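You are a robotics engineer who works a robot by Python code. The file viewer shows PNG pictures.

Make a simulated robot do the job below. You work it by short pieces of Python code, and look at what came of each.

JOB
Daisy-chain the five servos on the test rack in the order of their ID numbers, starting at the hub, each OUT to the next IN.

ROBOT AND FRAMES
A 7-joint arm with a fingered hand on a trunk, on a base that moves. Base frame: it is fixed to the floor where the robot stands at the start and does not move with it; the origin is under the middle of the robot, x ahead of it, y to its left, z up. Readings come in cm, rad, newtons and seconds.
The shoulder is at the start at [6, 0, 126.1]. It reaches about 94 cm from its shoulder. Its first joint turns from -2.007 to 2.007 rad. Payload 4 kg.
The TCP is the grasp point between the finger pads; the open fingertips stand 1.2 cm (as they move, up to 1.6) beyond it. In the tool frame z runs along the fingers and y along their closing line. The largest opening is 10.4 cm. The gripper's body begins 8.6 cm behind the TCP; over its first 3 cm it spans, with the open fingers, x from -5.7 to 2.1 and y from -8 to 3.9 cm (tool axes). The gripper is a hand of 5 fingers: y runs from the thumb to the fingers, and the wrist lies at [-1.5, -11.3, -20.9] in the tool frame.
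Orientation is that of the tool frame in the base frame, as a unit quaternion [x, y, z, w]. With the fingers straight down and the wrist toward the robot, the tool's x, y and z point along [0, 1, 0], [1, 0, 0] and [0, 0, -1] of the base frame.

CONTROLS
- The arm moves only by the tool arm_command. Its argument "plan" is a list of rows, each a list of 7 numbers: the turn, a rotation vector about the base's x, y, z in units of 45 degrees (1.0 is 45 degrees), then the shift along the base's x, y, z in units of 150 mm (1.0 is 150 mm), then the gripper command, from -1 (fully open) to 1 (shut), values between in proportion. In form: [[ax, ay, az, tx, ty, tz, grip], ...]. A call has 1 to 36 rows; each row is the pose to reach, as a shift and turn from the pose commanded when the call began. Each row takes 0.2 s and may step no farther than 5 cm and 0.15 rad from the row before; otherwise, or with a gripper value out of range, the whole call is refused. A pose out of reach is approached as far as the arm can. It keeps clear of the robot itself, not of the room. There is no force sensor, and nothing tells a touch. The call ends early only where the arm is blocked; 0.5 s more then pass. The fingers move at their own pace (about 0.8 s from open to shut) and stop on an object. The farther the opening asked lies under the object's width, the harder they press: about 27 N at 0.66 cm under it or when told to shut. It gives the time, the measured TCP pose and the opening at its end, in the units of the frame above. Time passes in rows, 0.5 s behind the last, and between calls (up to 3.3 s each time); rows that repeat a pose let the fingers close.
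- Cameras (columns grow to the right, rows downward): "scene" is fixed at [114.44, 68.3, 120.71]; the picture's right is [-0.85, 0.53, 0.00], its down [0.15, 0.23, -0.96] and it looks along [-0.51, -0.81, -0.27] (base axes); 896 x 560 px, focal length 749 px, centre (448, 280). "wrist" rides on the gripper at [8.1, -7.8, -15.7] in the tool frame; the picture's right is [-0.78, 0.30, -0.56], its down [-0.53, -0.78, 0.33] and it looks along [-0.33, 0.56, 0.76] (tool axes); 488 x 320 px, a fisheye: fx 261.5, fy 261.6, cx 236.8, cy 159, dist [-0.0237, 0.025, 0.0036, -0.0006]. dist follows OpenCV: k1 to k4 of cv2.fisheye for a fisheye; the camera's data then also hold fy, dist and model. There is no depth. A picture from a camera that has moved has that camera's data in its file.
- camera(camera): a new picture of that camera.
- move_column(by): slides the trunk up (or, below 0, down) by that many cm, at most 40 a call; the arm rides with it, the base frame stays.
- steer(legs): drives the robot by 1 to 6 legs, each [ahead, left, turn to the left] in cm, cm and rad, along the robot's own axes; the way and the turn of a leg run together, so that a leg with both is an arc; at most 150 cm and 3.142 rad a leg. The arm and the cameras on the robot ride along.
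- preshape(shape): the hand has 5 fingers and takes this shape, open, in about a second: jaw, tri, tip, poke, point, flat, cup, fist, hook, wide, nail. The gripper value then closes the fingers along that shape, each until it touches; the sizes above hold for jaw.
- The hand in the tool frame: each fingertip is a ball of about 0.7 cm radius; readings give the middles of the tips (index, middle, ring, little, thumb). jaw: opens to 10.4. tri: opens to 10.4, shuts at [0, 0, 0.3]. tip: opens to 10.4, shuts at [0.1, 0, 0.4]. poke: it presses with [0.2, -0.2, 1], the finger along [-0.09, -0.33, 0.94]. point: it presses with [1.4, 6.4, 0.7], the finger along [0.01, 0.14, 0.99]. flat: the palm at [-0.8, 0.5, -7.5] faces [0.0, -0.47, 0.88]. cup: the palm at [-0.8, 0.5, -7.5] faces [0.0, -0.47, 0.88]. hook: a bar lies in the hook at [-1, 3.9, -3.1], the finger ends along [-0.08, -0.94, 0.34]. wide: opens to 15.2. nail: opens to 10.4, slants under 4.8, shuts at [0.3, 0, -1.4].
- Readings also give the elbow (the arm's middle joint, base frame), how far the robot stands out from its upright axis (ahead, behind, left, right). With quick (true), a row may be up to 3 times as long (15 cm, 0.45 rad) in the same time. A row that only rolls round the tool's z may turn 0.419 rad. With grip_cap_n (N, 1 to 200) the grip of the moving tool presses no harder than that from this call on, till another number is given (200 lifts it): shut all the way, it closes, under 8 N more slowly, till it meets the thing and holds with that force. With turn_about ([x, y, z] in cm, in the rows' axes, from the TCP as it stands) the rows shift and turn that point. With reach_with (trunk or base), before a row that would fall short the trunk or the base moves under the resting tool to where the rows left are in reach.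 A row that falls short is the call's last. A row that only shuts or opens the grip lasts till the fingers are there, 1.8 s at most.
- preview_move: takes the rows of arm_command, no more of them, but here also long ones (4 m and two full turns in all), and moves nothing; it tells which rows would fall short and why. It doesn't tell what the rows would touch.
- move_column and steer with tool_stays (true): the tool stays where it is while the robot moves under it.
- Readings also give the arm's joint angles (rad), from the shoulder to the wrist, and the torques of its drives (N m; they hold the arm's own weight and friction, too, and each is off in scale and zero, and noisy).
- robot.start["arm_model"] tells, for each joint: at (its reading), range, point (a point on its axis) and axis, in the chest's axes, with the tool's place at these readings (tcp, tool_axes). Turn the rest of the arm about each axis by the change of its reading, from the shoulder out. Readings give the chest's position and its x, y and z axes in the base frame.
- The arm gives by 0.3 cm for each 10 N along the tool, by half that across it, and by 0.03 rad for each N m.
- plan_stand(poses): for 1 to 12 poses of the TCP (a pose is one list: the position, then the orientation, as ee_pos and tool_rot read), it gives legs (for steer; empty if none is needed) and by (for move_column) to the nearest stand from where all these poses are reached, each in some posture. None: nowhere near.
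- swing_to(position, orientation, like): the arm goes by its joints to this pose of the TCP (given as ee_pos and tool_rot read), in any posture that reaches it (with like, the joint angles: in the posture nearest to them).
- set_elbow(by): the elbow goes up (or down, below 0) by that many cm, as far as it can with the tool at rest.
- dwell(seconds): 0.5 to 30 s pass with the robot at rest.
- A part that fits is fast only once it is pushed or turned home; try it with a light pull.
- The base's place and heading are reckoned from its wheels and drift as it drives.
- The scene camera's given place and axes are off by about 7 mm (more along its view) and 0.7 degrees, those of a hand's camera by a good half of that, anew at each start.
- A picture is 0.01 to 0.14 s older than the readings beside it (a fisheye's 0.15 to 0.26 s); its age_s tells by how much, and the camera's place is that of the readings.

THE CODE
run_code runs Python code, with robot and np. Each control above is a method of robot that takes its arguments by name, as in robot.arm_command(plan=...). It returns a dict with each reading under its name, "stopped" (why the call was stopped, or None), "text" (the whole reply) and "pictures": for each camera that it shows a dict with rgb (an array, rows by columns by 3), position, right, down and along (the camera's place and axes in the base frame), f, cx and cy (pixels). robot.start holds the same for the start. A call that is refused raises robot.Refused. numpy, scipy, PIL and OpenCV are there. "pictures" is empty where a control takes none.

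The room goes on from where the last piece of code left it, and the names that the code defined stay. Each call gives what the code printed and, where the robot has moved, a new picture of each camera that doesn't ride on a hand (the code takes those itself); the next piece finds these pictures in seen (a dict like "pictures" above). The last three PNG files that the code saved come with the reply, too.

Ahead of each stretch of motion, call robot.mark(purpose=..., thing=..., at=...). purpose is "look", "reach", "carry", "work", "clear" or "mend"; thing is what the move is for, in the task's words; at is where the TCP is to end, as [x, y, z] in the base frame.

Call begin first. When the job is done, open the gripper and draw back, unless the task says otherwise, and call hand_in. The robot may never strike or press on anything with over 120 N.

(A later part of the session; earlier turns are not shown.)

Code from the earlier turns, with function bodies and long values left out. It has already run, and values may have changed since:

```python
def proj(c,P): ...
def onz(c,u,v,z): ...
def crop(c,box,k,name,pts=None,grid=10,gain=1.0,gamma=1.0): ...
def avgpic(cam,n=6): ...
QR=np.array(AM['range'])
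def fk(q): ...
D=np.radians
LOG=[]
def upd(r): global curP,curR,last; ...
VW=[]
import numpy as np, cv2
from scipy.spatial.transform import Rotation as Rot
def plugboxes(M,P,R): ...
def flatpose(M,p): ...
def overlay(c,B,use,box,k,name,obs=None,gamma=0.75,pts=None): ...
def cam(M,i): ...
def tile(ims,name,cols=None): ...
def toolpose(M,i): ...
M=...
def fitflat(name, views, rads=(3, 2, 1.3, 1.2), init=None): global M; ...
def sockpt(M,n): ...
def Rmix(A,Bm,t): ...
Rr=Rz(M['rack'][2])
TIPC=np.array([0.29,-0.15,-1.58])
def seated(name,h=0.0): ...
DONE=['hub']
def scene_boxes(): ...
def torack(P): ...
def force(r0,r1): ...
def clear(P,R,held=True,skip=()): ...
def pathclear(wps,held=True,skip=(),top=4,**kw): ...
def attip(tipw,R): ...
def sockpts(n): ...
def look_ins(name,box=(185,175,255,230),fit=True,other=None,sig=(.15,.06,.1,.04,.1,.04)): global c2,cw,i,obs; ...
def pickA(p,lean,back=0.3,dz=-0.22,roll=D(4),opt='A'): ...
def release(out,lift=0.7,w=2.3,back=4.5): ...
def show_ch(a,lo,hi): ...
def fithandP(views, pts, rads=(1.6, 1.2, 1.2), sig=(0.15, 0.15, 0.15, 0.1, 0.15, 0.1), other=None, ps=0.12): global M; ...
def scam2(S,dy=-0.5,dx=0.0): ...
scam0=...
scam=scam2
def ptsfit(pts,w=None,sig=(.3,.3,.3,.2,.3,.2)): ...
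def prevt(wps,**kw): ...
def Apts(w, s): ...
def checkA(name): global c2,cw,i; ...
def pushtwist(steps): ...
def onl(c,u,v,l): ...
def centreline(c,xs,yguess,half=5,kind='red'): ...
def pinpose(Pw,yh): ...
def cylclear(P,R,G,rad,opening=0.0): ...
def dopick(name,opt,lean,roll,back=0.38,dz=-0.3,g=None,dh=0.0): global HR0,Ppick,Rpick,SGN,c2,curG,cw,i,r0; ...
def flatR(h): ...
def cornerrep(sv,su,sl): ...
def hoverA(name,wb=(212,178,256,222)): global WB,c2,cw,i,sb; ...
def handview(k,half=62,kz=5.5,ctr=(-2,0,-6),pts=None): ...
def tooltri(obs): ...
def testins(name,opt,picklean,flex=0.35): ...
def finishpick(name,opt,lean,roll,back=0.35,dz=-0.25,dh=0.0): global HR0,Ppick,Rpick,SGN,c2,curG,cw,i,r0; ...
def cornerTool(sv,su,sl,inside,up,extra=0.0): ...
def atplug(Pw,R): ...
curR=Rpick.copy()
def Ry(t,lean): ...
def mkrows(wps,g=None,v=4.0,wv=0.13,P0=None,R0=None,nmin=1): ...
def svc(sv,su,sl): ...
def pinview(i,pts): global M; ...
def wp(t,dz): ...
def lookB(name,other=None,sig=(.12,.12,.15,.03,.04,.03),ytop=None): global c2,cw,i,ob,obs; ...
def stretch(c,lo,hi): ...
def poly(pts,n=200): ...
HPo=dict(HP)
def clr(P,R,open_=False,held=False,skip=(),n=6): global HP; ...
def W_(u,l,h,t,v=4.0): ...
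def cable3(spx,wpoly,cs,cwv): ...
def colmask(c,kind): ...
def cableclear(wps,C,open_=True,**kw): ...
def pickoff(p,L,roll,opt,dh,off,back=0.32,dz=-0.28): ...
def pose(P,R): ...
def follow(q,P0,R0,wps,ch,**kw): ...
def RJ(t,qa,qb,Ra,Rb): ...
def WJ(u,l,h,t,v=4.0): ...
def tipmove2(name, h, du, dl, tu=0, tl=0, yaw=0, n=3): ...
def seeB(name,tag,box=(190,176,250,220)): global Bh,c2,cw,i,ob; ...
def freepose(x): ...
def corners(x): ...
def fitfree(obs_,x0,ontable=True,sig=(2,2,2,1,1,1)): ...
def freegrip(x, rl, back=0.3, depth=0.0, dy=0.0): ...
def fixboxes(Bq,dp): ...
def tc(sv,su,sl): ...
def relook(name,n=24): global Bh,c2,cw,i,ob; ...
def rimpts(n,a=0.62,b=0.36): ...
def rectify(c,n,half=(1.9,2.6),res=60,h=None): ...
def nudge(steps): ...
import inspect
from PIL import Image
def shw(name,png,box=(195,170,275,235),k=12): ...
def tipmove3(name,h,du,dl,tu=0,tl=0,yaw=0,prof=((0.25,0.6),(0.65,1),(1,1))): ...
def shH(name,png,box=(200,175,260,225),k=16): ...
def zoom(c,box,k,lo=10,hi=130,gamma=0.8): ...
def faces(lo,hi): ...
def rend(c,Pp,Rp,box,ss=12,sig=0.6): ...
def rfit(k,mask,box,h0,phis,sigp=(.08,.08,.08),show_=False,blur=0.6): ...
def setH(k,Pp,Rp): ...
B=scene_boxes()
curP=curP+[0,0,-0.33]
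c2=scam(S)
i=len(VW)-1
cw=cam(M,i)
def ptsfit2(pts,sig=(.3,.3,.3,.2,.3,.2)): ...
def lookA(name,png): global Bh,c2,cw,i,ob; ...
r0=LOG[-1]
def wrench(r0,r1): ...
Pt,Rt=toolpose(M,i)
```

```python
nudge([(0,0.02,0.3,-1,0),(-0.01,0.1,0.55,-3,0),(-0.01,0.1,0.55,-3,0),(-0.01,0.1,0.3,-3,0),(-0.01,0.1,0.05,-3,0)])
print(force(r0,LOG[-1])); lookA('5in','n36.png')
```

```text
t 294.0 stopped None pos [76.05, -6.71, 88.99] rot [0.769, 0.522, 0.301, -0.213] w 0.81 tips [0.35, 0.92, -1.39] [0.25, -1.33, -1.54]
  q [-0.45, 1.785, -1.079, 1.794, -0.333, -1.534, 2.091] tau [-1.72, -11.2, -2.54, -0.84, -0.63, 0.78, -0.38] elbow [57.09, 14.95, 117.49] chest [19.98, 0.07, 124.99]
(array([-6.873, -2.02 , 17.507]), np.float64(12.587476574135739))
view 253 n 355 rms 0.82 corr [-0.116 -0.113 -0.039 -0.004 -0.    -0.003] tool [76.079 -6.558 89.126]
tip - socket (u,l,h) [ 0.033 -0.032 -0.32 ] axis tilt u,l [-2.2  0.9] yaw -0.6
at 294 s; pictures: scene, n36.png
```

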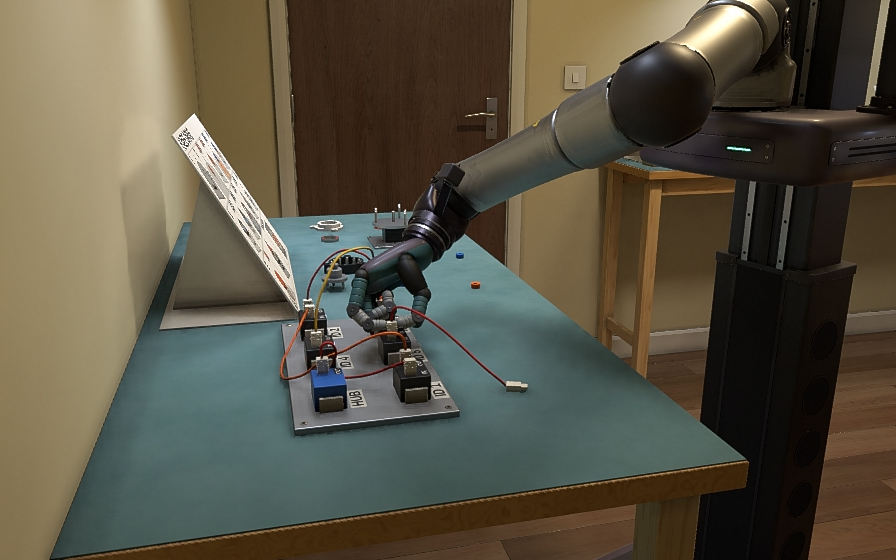

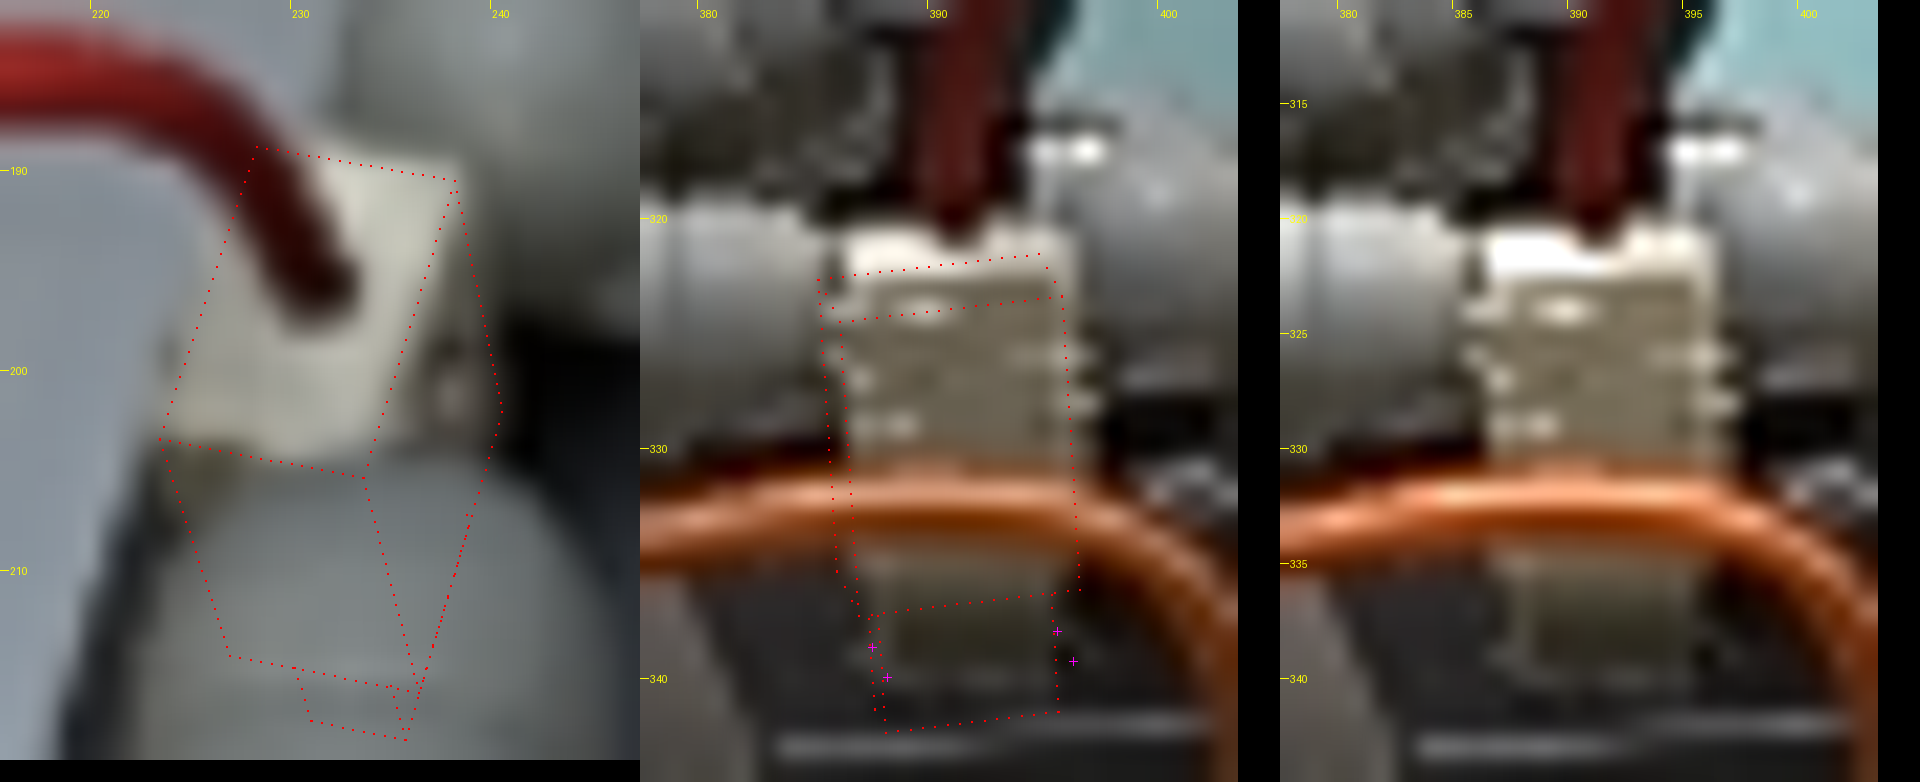

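```python
Pt,Rt=toolpose(M,i)
for n in ('3in','3out'):
    for h in (1.61,2.5,3.5,4.5): print(n,h,(Rt.T@(sockpt(M,n)+[0,0,h]-Pt)).round(1))
ims=[]
for k in (240,245,247,249,253):
    c=scam(VW[k]['S']); ims.append(crop(c,(355,270,405,320),12,None,gamma=0.55,grid=10,pts=proj(c,[sockpt(M,n)+[0,0,1.61] for n in ('3in','3out')])))
tile(ims,'n37.png',cols=3)
ims=[]
for k in (245,247,249,251,253):
    ims.append(crop(cam(M,k),(330,80,450,230),3.1,None,gamma=0.7,grid=20))
tile(ims,'n38.png',cols=5)
```

```text
3in 1.61 [-7.1  0.4 -8.2]
3in 2.5 [-6.5  0.4 -8.8]
3in 3.5 [-5.8  0.4 -9.6]
3in 4.5 [ -5.1   0.4 -10.3]
3out 1.61 [ -9.    0.6 -10. ]
3out 2.5 [ -8.4   0.5 -10.6]
3out 3.5 [ -7.7   0.5 -11.3]
3out 4.5 [ -7.    0.5 -12.1]
at 294 s; pictures: n37.png, n38.png
```

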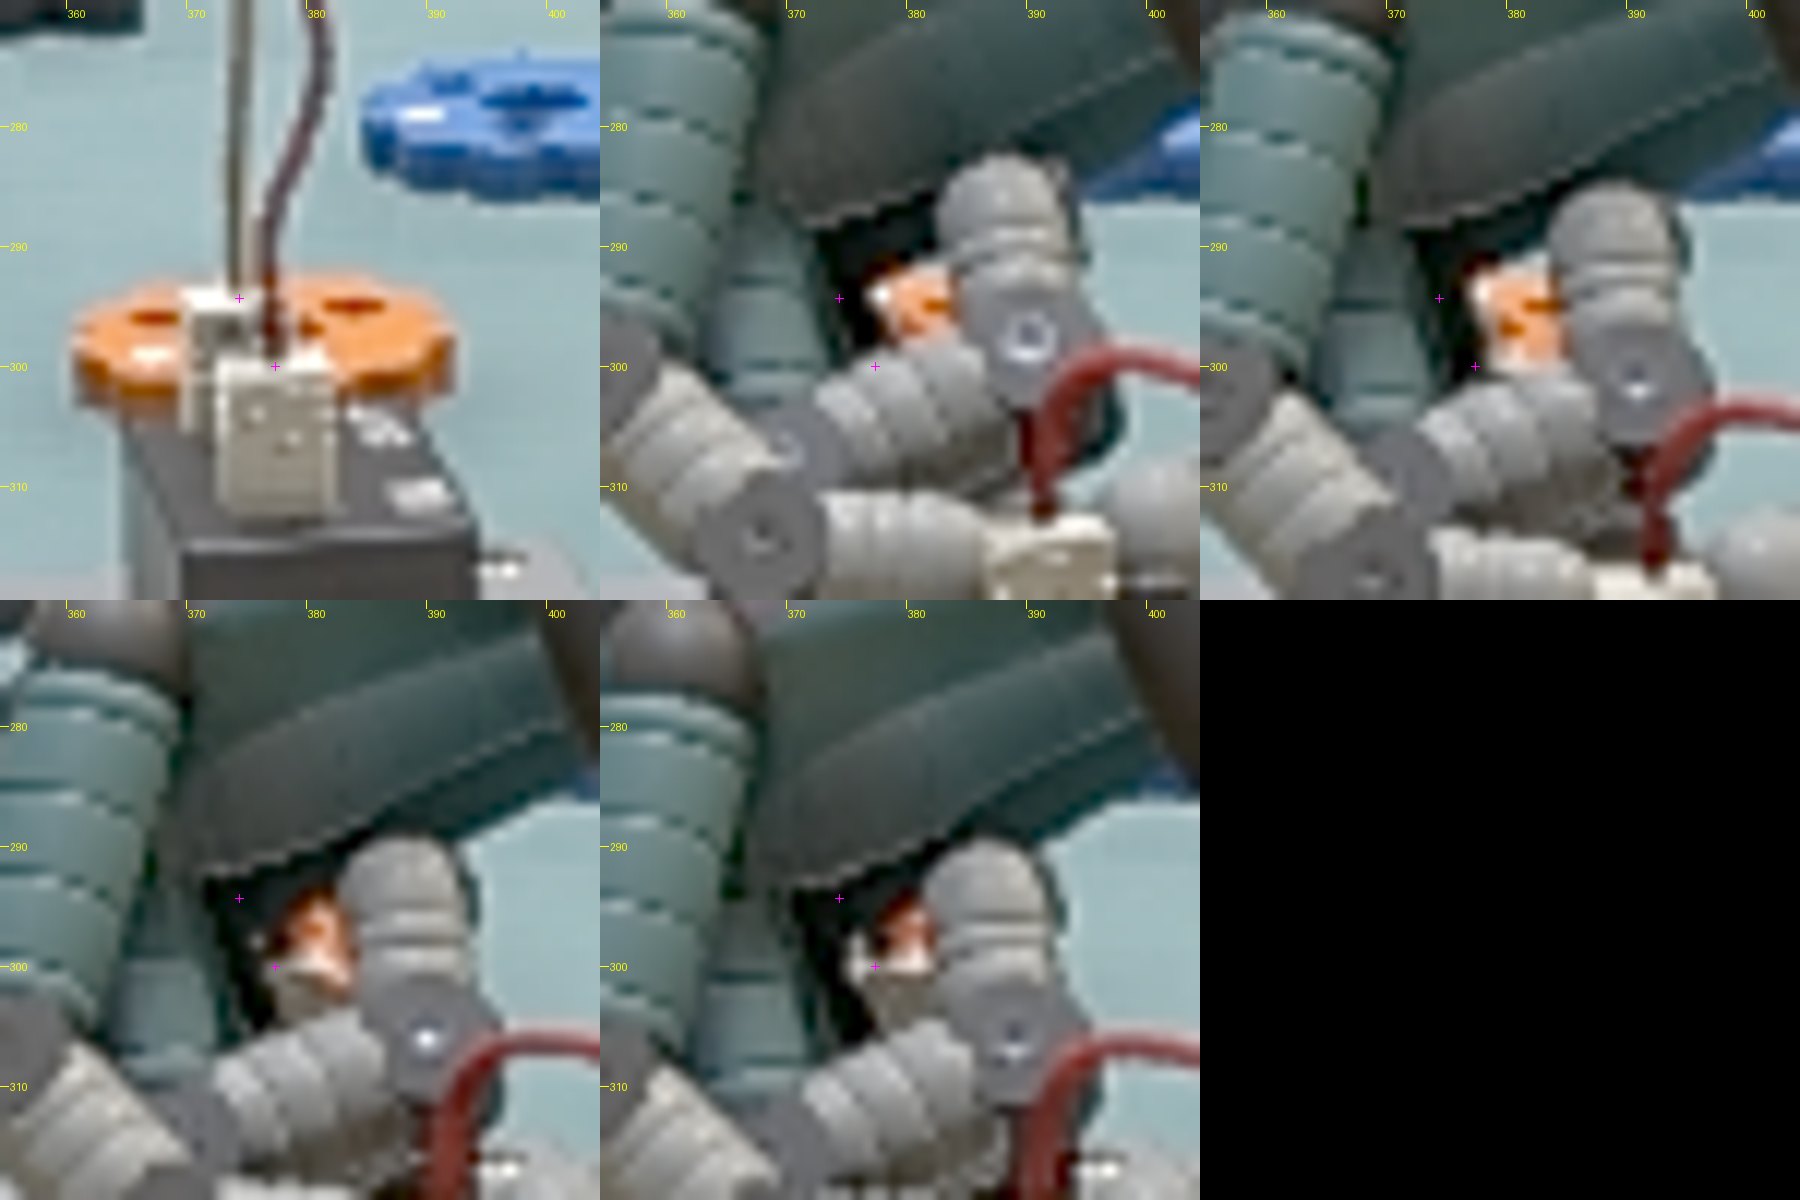

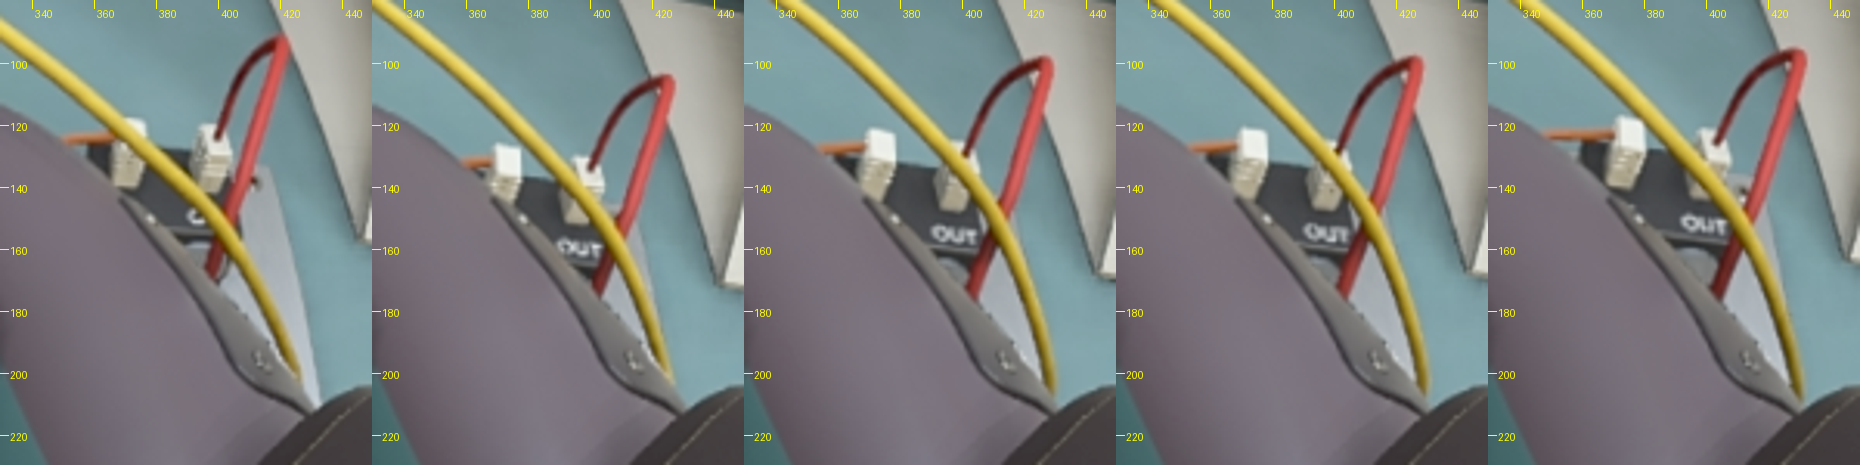

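```python
nudge([(0,0,0.05,0.3,-2),(0,0,0.05,0.7,-4),(0,0,0.0,1,-6)])
print(force(r0,LOG[-1])); lookA('5in','n39.png')
```

```text
t 295.0 stopped None pos [76.0, -6.53, 88.6] rot [0.781, 0.535, 0.268, -0.178] w 0.8 tips [0.35, 0.92, -1.39] [0.25, -1.33, -1.54]
  q [-0.515, 1.791, -1.107, 1.827, -0.335, -1.461, 2.077] tau [-1.64, -14.41, -5.45, 0.89, 0.12, -0.02, -0.19] elbow [55.6, 16.89, 117.47] chest [20.12, 0.23, 124.93]
(array([-2.396, -1.274,  6.204]), np.float64(4.457176060332372))
view 255 n 360 rms 1.1 corr [ 0.408 -0.106 -0.05   0.    -0.02   0.012] tool [76.077 -6.535 88.727]
tip - socket (u,l,h) [ 0.033 -0.07  -0.692] axis tilt u,l [-1.5 -3.4] yaw -0.9
at 295 s; pictures: scene, n39.png
```

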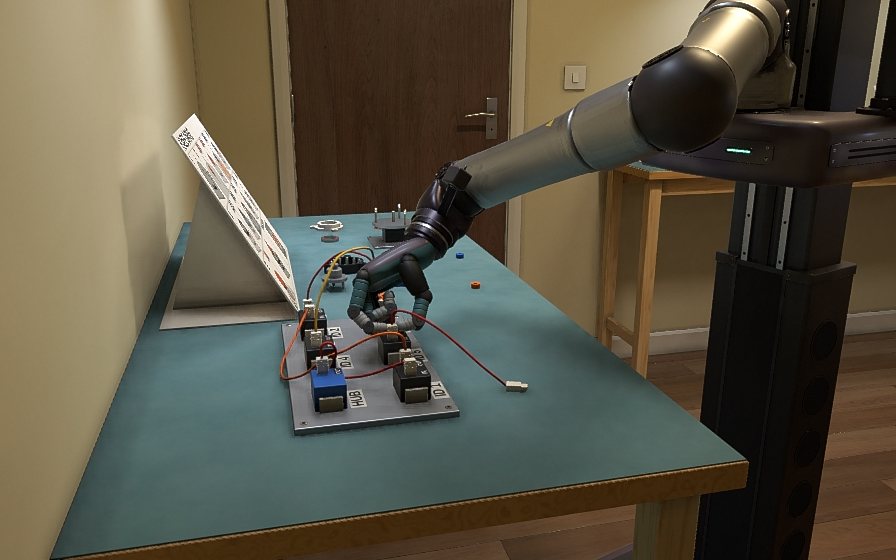

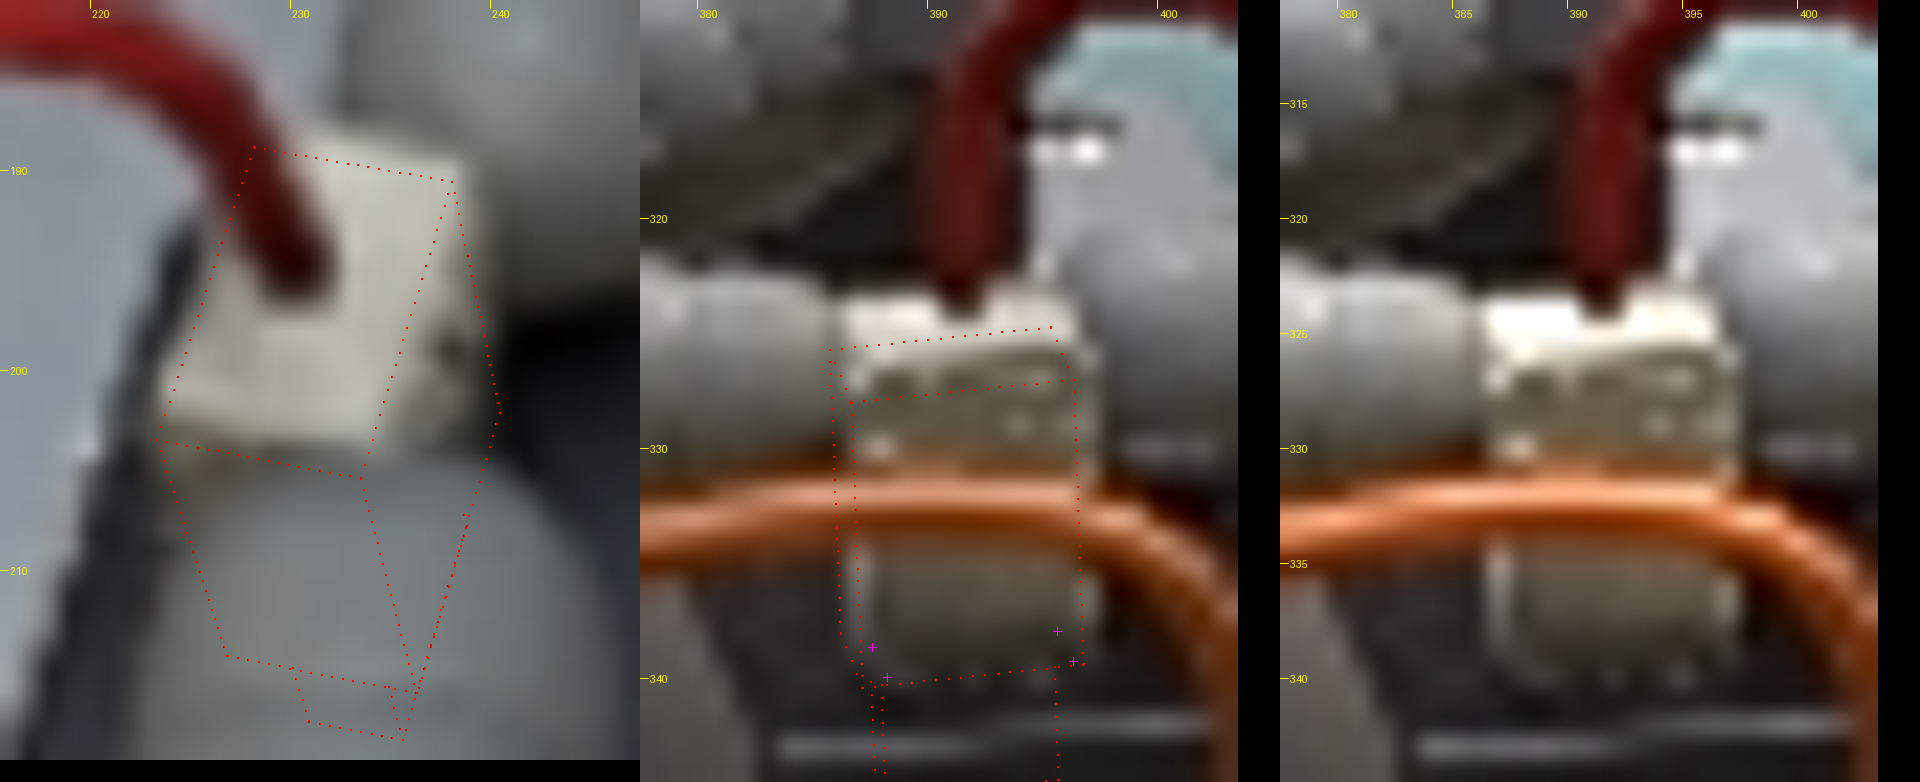

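```python
nudge([(0,-0.01,-0.25,0.3,-1.5),(0,-0.03,-0.52,0.6,-3)])
print(force(r0,LOG[-1])); lookA('5in','n40.png')
a=proj(c2,sockpt(M,'5in'))[0]; sb=(int(a[0]-13),int(a[1]-27),int(a[0]+13),int(a[1]+7))
overlay(c2,{'s':seated('5in')},['s'],sb,23,'n41.png',gamma=0.7)
```

```text
t 295.6 stopped None pos [76.03, -6.67, 88.3] rot [0.787, 0.539, 0.252, -0.16] w 0.81 tips [0.35, 0.92, -1.39] [0.25, -1.33, -1.54]
  q [-0.543, 1.794, -1.112, 1.84, -0.332, -1.419, 2.058] tau [-1.14, -12.65, -4.2, 0.99, -0.62, 0.37, -0.25] elbow [55.34, 17.5, 117.21] chest [20.1, 0.24, 124.94]
(array([-1.971, -0.47 , 10.229]), np.float64(8.825863353490519))
view 257 n 374 rms 0.81 corr [ 0.194 -0.063 -0.068  0.002 -0.013  0.006] tool [76.088 -6.561 88.46 ]
tip - socket (u,l,h) [ 0.061 -0.136 -0.936] axis tilt u,l [-0.7 -6.8] yaw -1.0
at 296 s; pictures: scene, n40.png, n41.png
```

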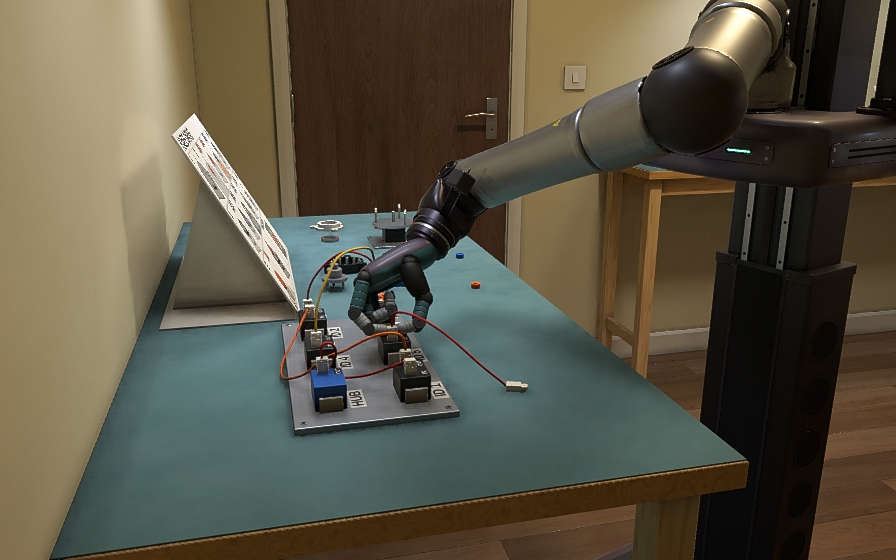

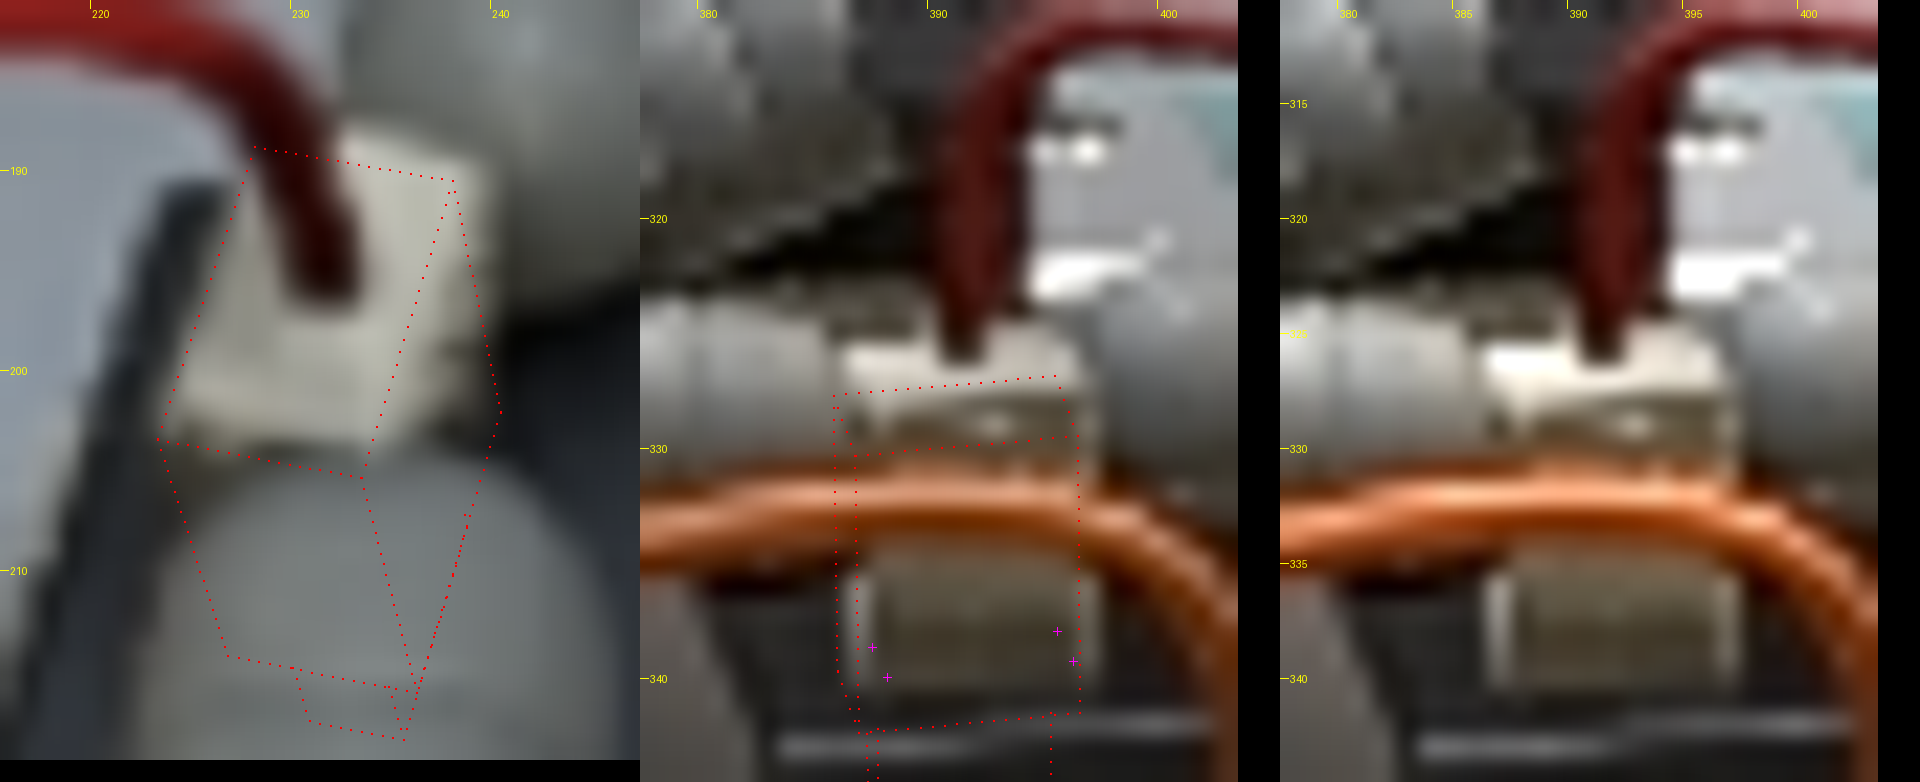

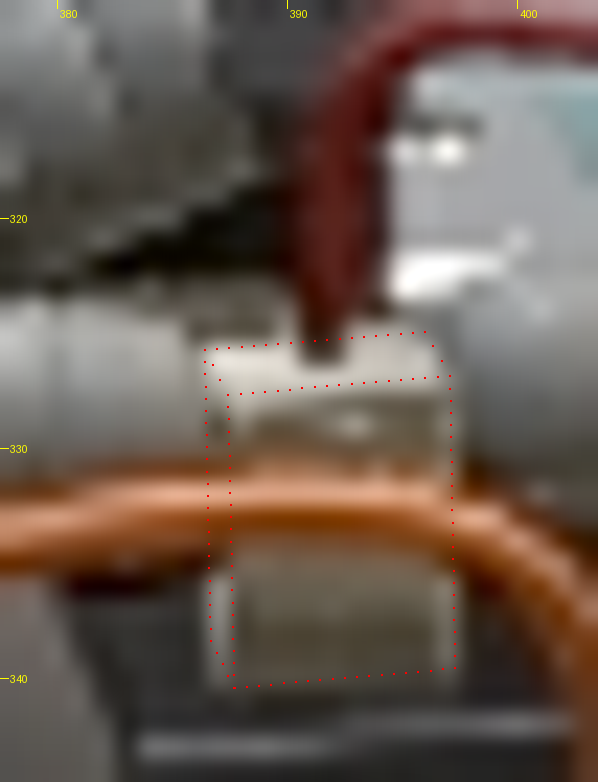

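```python
DONE.append('5in'); capbox=B['cap']; B=scene_boxes(); B['cap']=capbox
S=avgpic('scene',24); cs0=scam0(S)
crop(cs0,(496,370,536,400),24,'n42.png',gamma=0.8,grid=5)
print(onz(cs0,514,385,85.6),torack(onz(cs0,514,385,85.6)))
```

```text
[67.179  6.078 85.6  ] [-16.196  10.91    0.496]
at 296 s; pictures: n42.png
```

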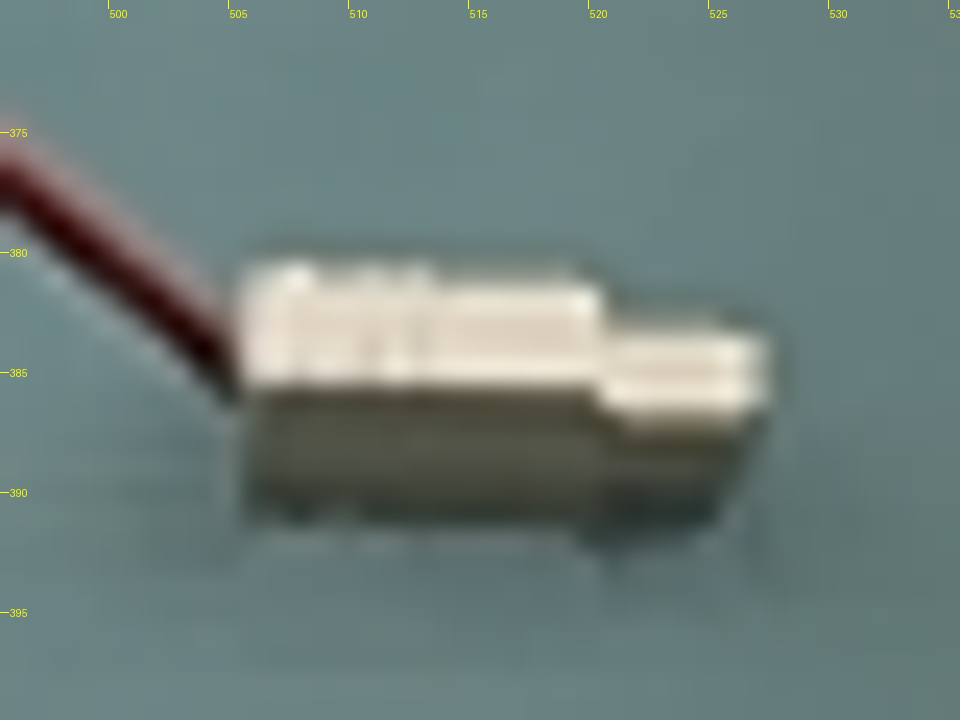

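```python
p0=onz(cs0,513,386,85.45)
fitflat('Bl',[(cs0,None)],init=[p0[0],p0[1],D(146)],rads=(2,1.5,1.2,1.2))
Bf=dict(zip(('bF','nF'),plugboxes(M,*flatpose(M,M['pBl']))))
overlay(cs0,Bf,list(Bf),(496,370,536,400),24,'n43.png',gamma=0.8)
print(torack(np.r_[M['pBl'][:2],85.1]),np.degrees(M['pBl'][2]-M['rack'][2]))
ch=np.array(last['chest position']); qn=np.array(last['joint angles']); print(qn,QR)
for L in (22,26,30,34):
    Pp,Rp=pickA(M['pBl'],D(L),back=0.35,dz=-0.28,roll=D(4),opt='B')
    print(L,Pp.round(2),clr(Pp,Rp,open_=True,skip=('idx','thumb'),n=8))
    wps=[(curP+[0,0,3],curR,2),(curP+Rr@[-6,3,6],Rmix(curR,Rp,0.3)),(Pp+[0,0,7],Rmix(curR,Rp,0.95)),(Pp,Rp,2)]
    print('   ',prevt(wps),follow(qn,curP,curR,wps,ch)[1])
```

```text
Bl [67.287  6.027  2.531] 145.0 sd [0.021 0.021 0.026] n 47 rms 0.66
[-16.077  10.895  -0.004] 162.87856304499272
[-0.543  1.794 -1.112  1.84  -0.332 -1.419  2.058] [[-1.955  1.955]
 [-0.314  2.705]
 [-2.566  2.566]
 [ 0.035  2.653]
 [-2.862  2.862]
 [-2.007  2.007]
 [-3.002  3.002]]
22 [67.46  6.22 83.94] [('dip', -0.1, 'table'), ('tip', 0.4, 'table'), ('rpip', 0.5, 'table'), ('rdip', 0.7, 'table'), ('mdip', 0.7, 'table'), ('lpip', 0.8, 'table'), ('mpip', 0.9, 'table'), ('ldip', 1.2, 'table')]
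    (15, 'every row is in reach') q [-0.66  1.96 -1.25  1.61 -0.65 -1.92  1.25] max q2 1.96 max|q6| 2.01 max|q5| 0.71 err 0.00
26 [67.37  6.29 83.97] [('dip', -0.1, 'table'), ('rpip', 0.2, 'table'), ('lpip', 0.4, 'table'), ('tip', 0.4, 'table'), ('rdip', 0.4, 'table'), ('mdip', 0.6, 'table'), ('mpip', 0.7, 'table'), ('ldip', 0.8, 'table')]
    (15, 'every row is in reach') q [-0.61  1.92 -1.22  1.55 -0.73 -1.92  1.25] max q2 1.92 max|q6| 2.01 max|q5| 0.79 err 0.00
30 [67.28  6.34 84.01] [('dip', -0.1, 'table'), ('rpip', -0.0, 'table'), ('lpip', -0.0, 'table'), ('rdip', 0.2, 'table'), ('tip', 0.3, 'table'), ('ldip', 0.4, 'table'), ('mdip', 0.5, 'table'), ('mpip', 0.6, 'table')]
    (15, 'every row is in reach') q [-0.55  1.89 -1.18  1.5  -0.81 -1.93  1.26] max q2 1.89 max|q6| 2.01 max|q5| 0.86 err 0.00
34 [67.19  6.4  84.05] [('lpip', -0.4, 'table'), ('rpip', -0.3, 'table'), ('dip', -0.1, 'table'), ('rdip', -0.1, 'table'), ('ldip', 0.1, 'table'), ('tip', 0.3, 'table'), ('mdip', 0.3, 'table'), ('mpip', 0.4, 'table')]
    (15, 'every row is in reach') q [-0.5   1.86 -1.14  1.44 -0.88 -1.93  1.28] max q2 1.86 max|q6| 2.01 max|q5| 0.93 err 0.00
at 296 s; pictures: scene, n43.png
```

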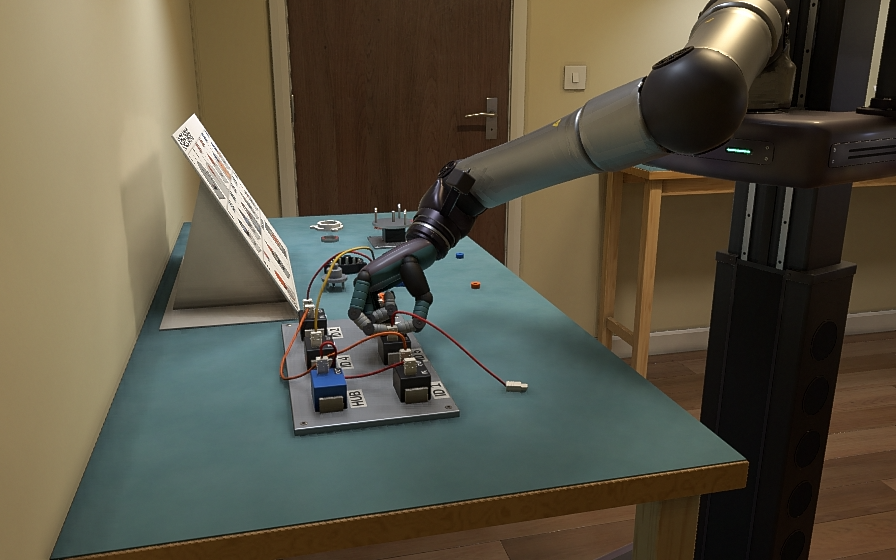

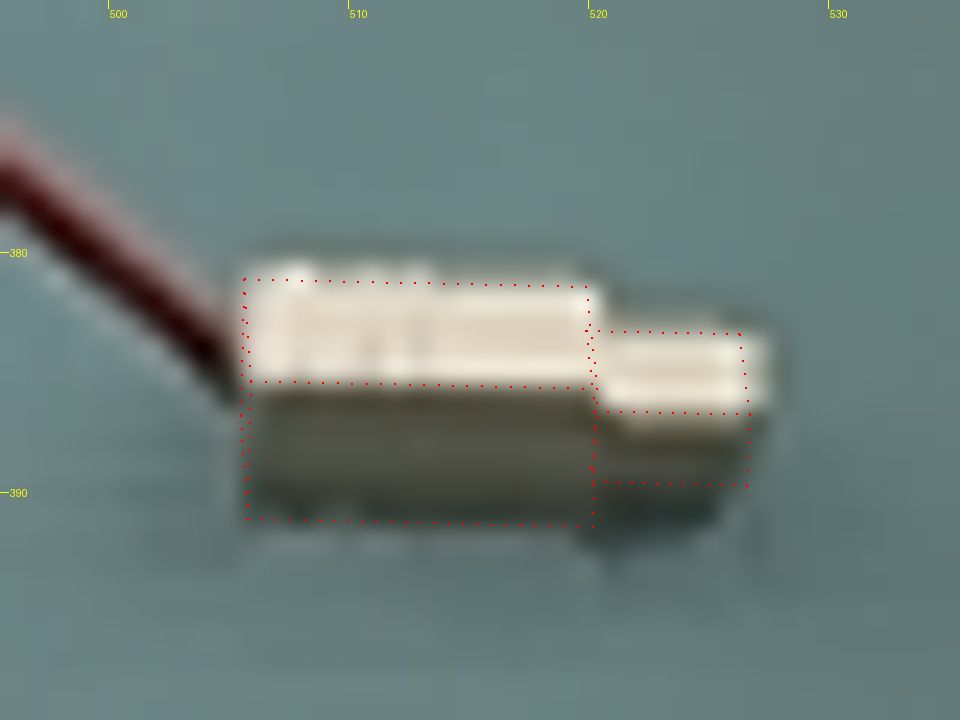

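```python
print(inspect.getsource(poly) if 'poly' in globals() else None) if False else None
def redline(c,box,axis):
    a=c['rgb'].astype(float); s=np.clip(a[...,0]-1.25*np.maximum(a[...,1],a[...,2])-8,0,None); out=[]
    sub=s[box[1]:box[3],box[0]:box[2]]
    for k in range(sub.shape[1-axis]):
        v=sub[:,k] if axis==0 else sub[k]
        if v.max()>8:
            j=v.argmax(); w=v*(np.abs(np.arange(len(v))-j)<6); m=(w*np.arange(len(v))).sum()/w.sum()
            out.append((box[0]+k,box[1]+m) if axis==0 else (box[0]+m,box[1]+k))
    return np.array(out)
c2=scam(S); sp=redline(c2,(396,300,505,392),0)
Image.fromarray(np.clip((cw['rgb']/255.)**0.7*255,0,255).astype(np.uint8)).resize((1464,960),Image.LANCZOS).save('n44.png')
crop(c2,(380,290,540,400),7,'n45.png',pts=sp[::6],gamma=0.8,grid=20)
```

```text
at 296 s; pictures: n44.png, n45.png
```

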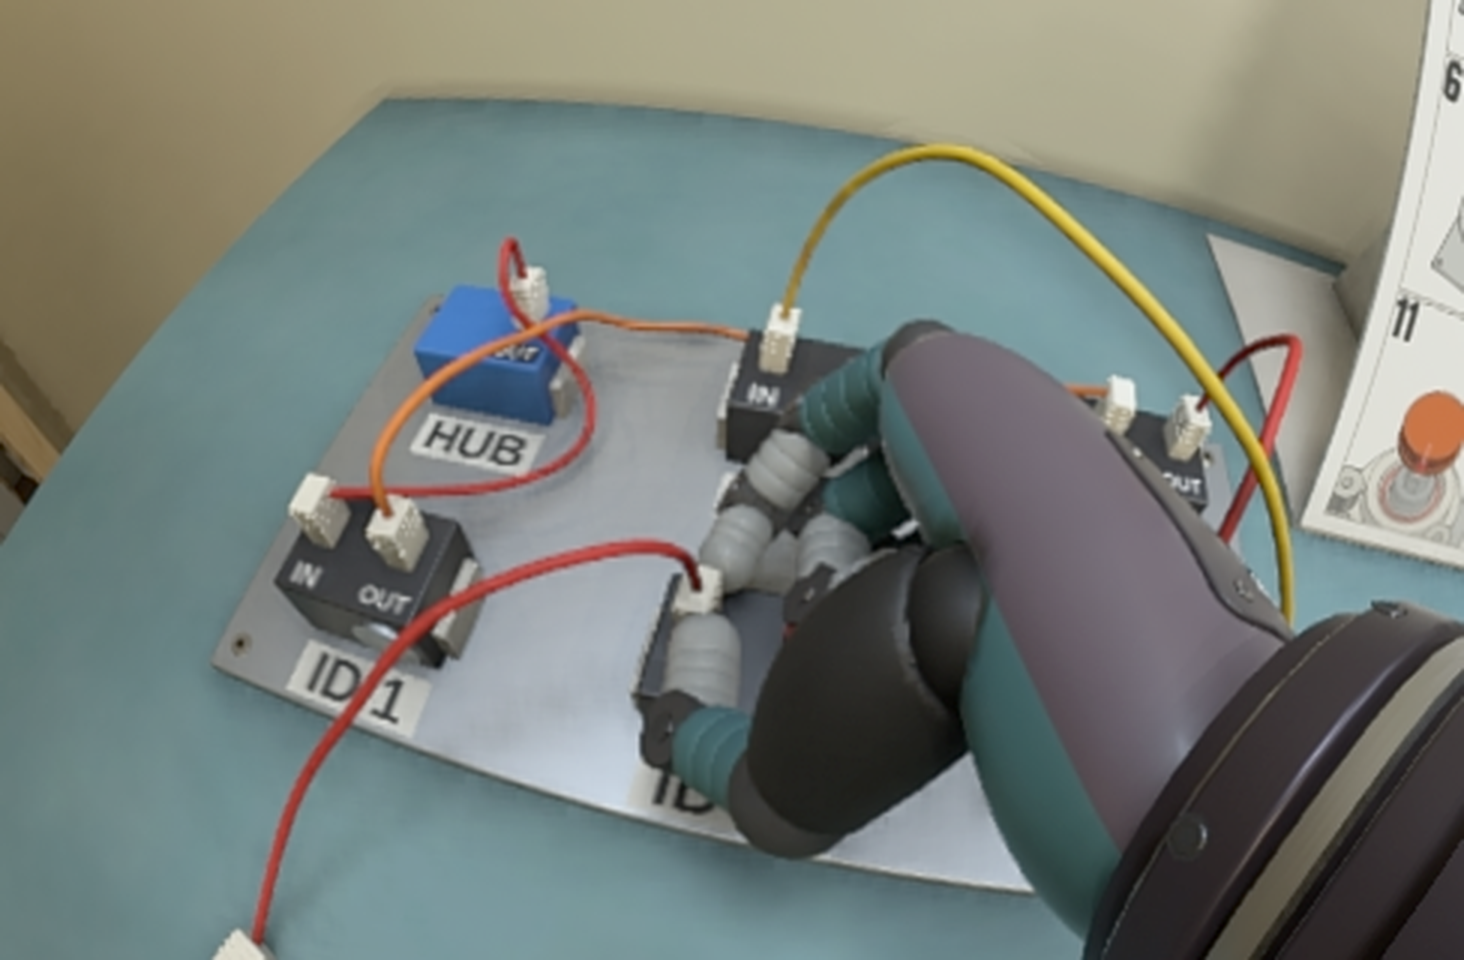

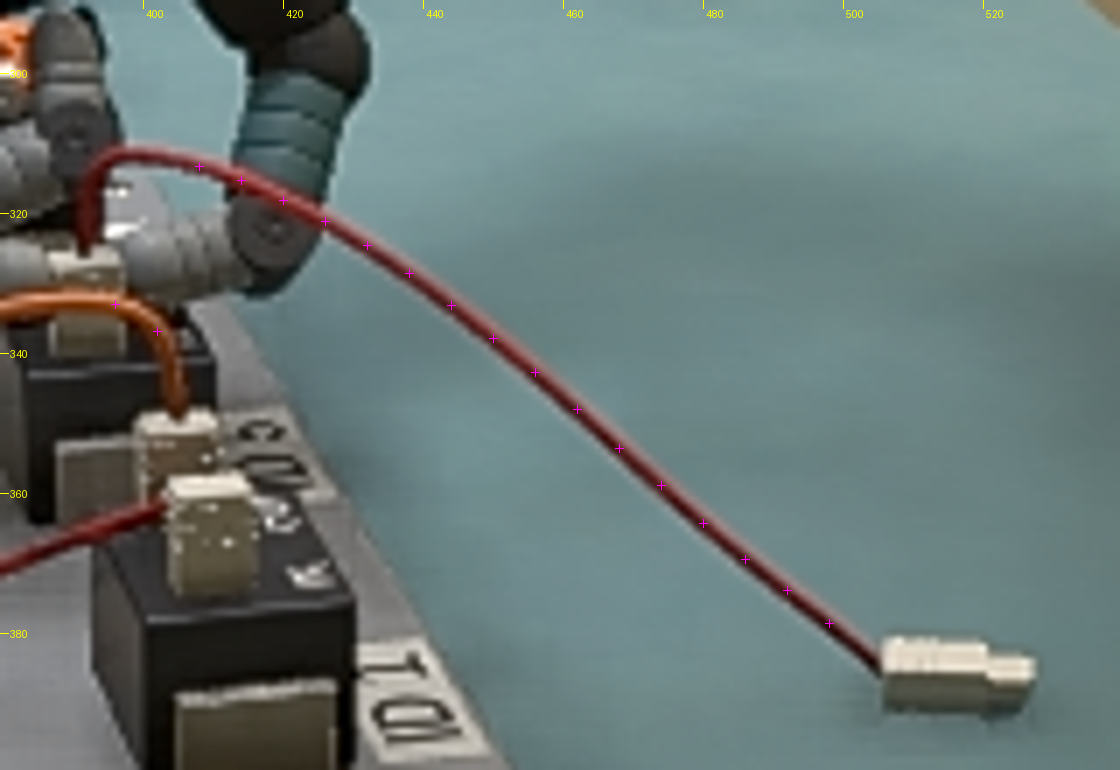

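```python
wp=np.array([(697,585),(688,558),(650,547),(590,555),(520,574),(460,600),(410,635),(365,690),(320,752),(288,820),(270,885),(258,945)])/3-1/3
spx=[(400,311.5)]+[tuple(x) for x in sp[12::10]]+[(504.5,384)]
C=cable3(spx,wp,c2,cw)
Cd=np.concatenate([np.linspace(C[k],C[k+1],6) for k in range(len(C)-1)])
def cabl(P,R,n=5):
    o=[(round(float(np.linalg.norm(Cd-(P+R@np.array(v)),axis=1).min()-rad-0.15),1),k) for k,(v,rad) in HPo.items()]; return sorted(o)[:n]
for dh in (0,10,20):
  for L in (20,27):
    Pp,Rp=pickoff(M['pBl'],D(L),D(4),'B',D(dh),0,back=0.32)
    print(dh,L,cabl(Pp,Rp),clr(Pp,Rp,open_=True,skip=('idx','thumb','dip','tip'),n=3))
    print('     cable in tool',[(Rp.T@(x-Pp)).round(1).tolist() for x in C[::-1][:5]])
```

```text
[-4.8  2.8  7.5] 0.1 | [-5.5  3.9  7.5] 0.2 | [-6.4  5.2  7.4] 0.1 | [-7.4  6.2  7. ] 0.3 | [-8.4  6.9  6.4] 0.3 | [-9.4  7.6  5.7] 0.1 | [-10.3   8.3   4.9] 0.0 | [-11.3   8.9   3.9] 0.3 | [-12.4   9.5   3. ] 0.0 | [-13.4   9.9   2. ] 0.3 | [-14.5  10.2   1.1] 0.0 | [-15.2  10.5   0.5] 0.0 | 
0 20 [(-0.8, 'mdip'), (-0.2, 'ltip'), (-0.0, 'rdip'), (0.0, 'uln1'), (0.2, 'mtip')] [('rpip', 0.6, 'table'), ('mdip', 0.8, 'table'), ('rdip', 0.8, 'table')]
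     cable in tool [[-0.3, -0.3, -1.9], [-0.8, -0.3, -2.7], [-1.5, -0.2, -4.0], [-2.3, -0.3, -5.3], [-3.0, -0.4, -6.6]]
0 27 [(-0.8, 'mdip'), (-0.2, 'mtip'), (-0.2, 'palm'), (0.1, 'uln1'), (0.1, 'uln2')] [('rpip', 0.2, 'table'), ('lpip', 0.3, 'table'), ('rdip', 0.4, 'table')]
     cable in tool [[-0.2, -0.3, -1.9], [-0.6, -0.3, -2.8], [-1.2, -0.2, -4.2], [-1.8, -0.3, -5.5], [-2.4, -0.4, -6.9]]
10 20 [(-0.7, 'mdip'), (0.1, 'ltip'), (0.1, 'rdip'), (0.2, 'mtip'), (0.8, 'ldip')] [('rpip', 0.6, 'table'), ('mdip', 0.8, 'table'), ('rdip', 0.8, 'table')]
     cable in tool [[-0.2, -0.4, -1.9], [-0.7, -0.5, -2.7], [-1.4, -0.7, -4.0], [-2.1, -0.9, -5.3], [-2.8, -1.2, -6.6]]
10 27 [(-0.6, 'mdip'), (-0.2, 'mtip'), (-0.2, 'palm'), (0.2, 'uln2'), (0.4, 'rdip')] [('rpip', 0.2, 'table'), ('lpip', 0.3, 'table'), ('rdip', 0.4, 'table')]
     cable in tool [[-0.2, -0.4, -1.9], [-0.6, -0.5, -2.8], [-1.1, -0.7, -4.2], [-1.7, -0.9, -5.5], [-2.2, -1.2, -6.9]]
20 20 [(-0.4, 'mdip'), (0.3, 'mtip'), (0.4, 'rdip'), (0.7, 'thumb'), (0.8, 'ltip')] [('rpip', 0.6, 'table'), ('mdip', 0.8, 'table'), ('rdip', 0.8, 'table')]
     cable in tool [[-0.2, -0.5, -1.9], [-0.6, -0.7, -2.7], [-1.3, -1.1, -4.0], [-1.9, -1.5, -5.2], [-2.5, -2.0, -6.5]]
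20 27 [(-0.3, 'mdip'), (0.1, 'mtip'), (0.2, 'palm'), (0.7, 'rdip'), (0.7, 'thumb')] [('rpip', 0.2, 'table'), ('lpip', 0.3, 'table'), ('rdip', 0.4, 'table')]
     cable in tool [[-0.1, -0.5, -1.9], [-0.5, -0.7, -2.8], [-1.0, -1.1, -4.1], [-1.5, -1.5, -5.5], [-1.9, -2.0, -6.8]]
at 296 s; pictures: none, as the robot has not moved
```

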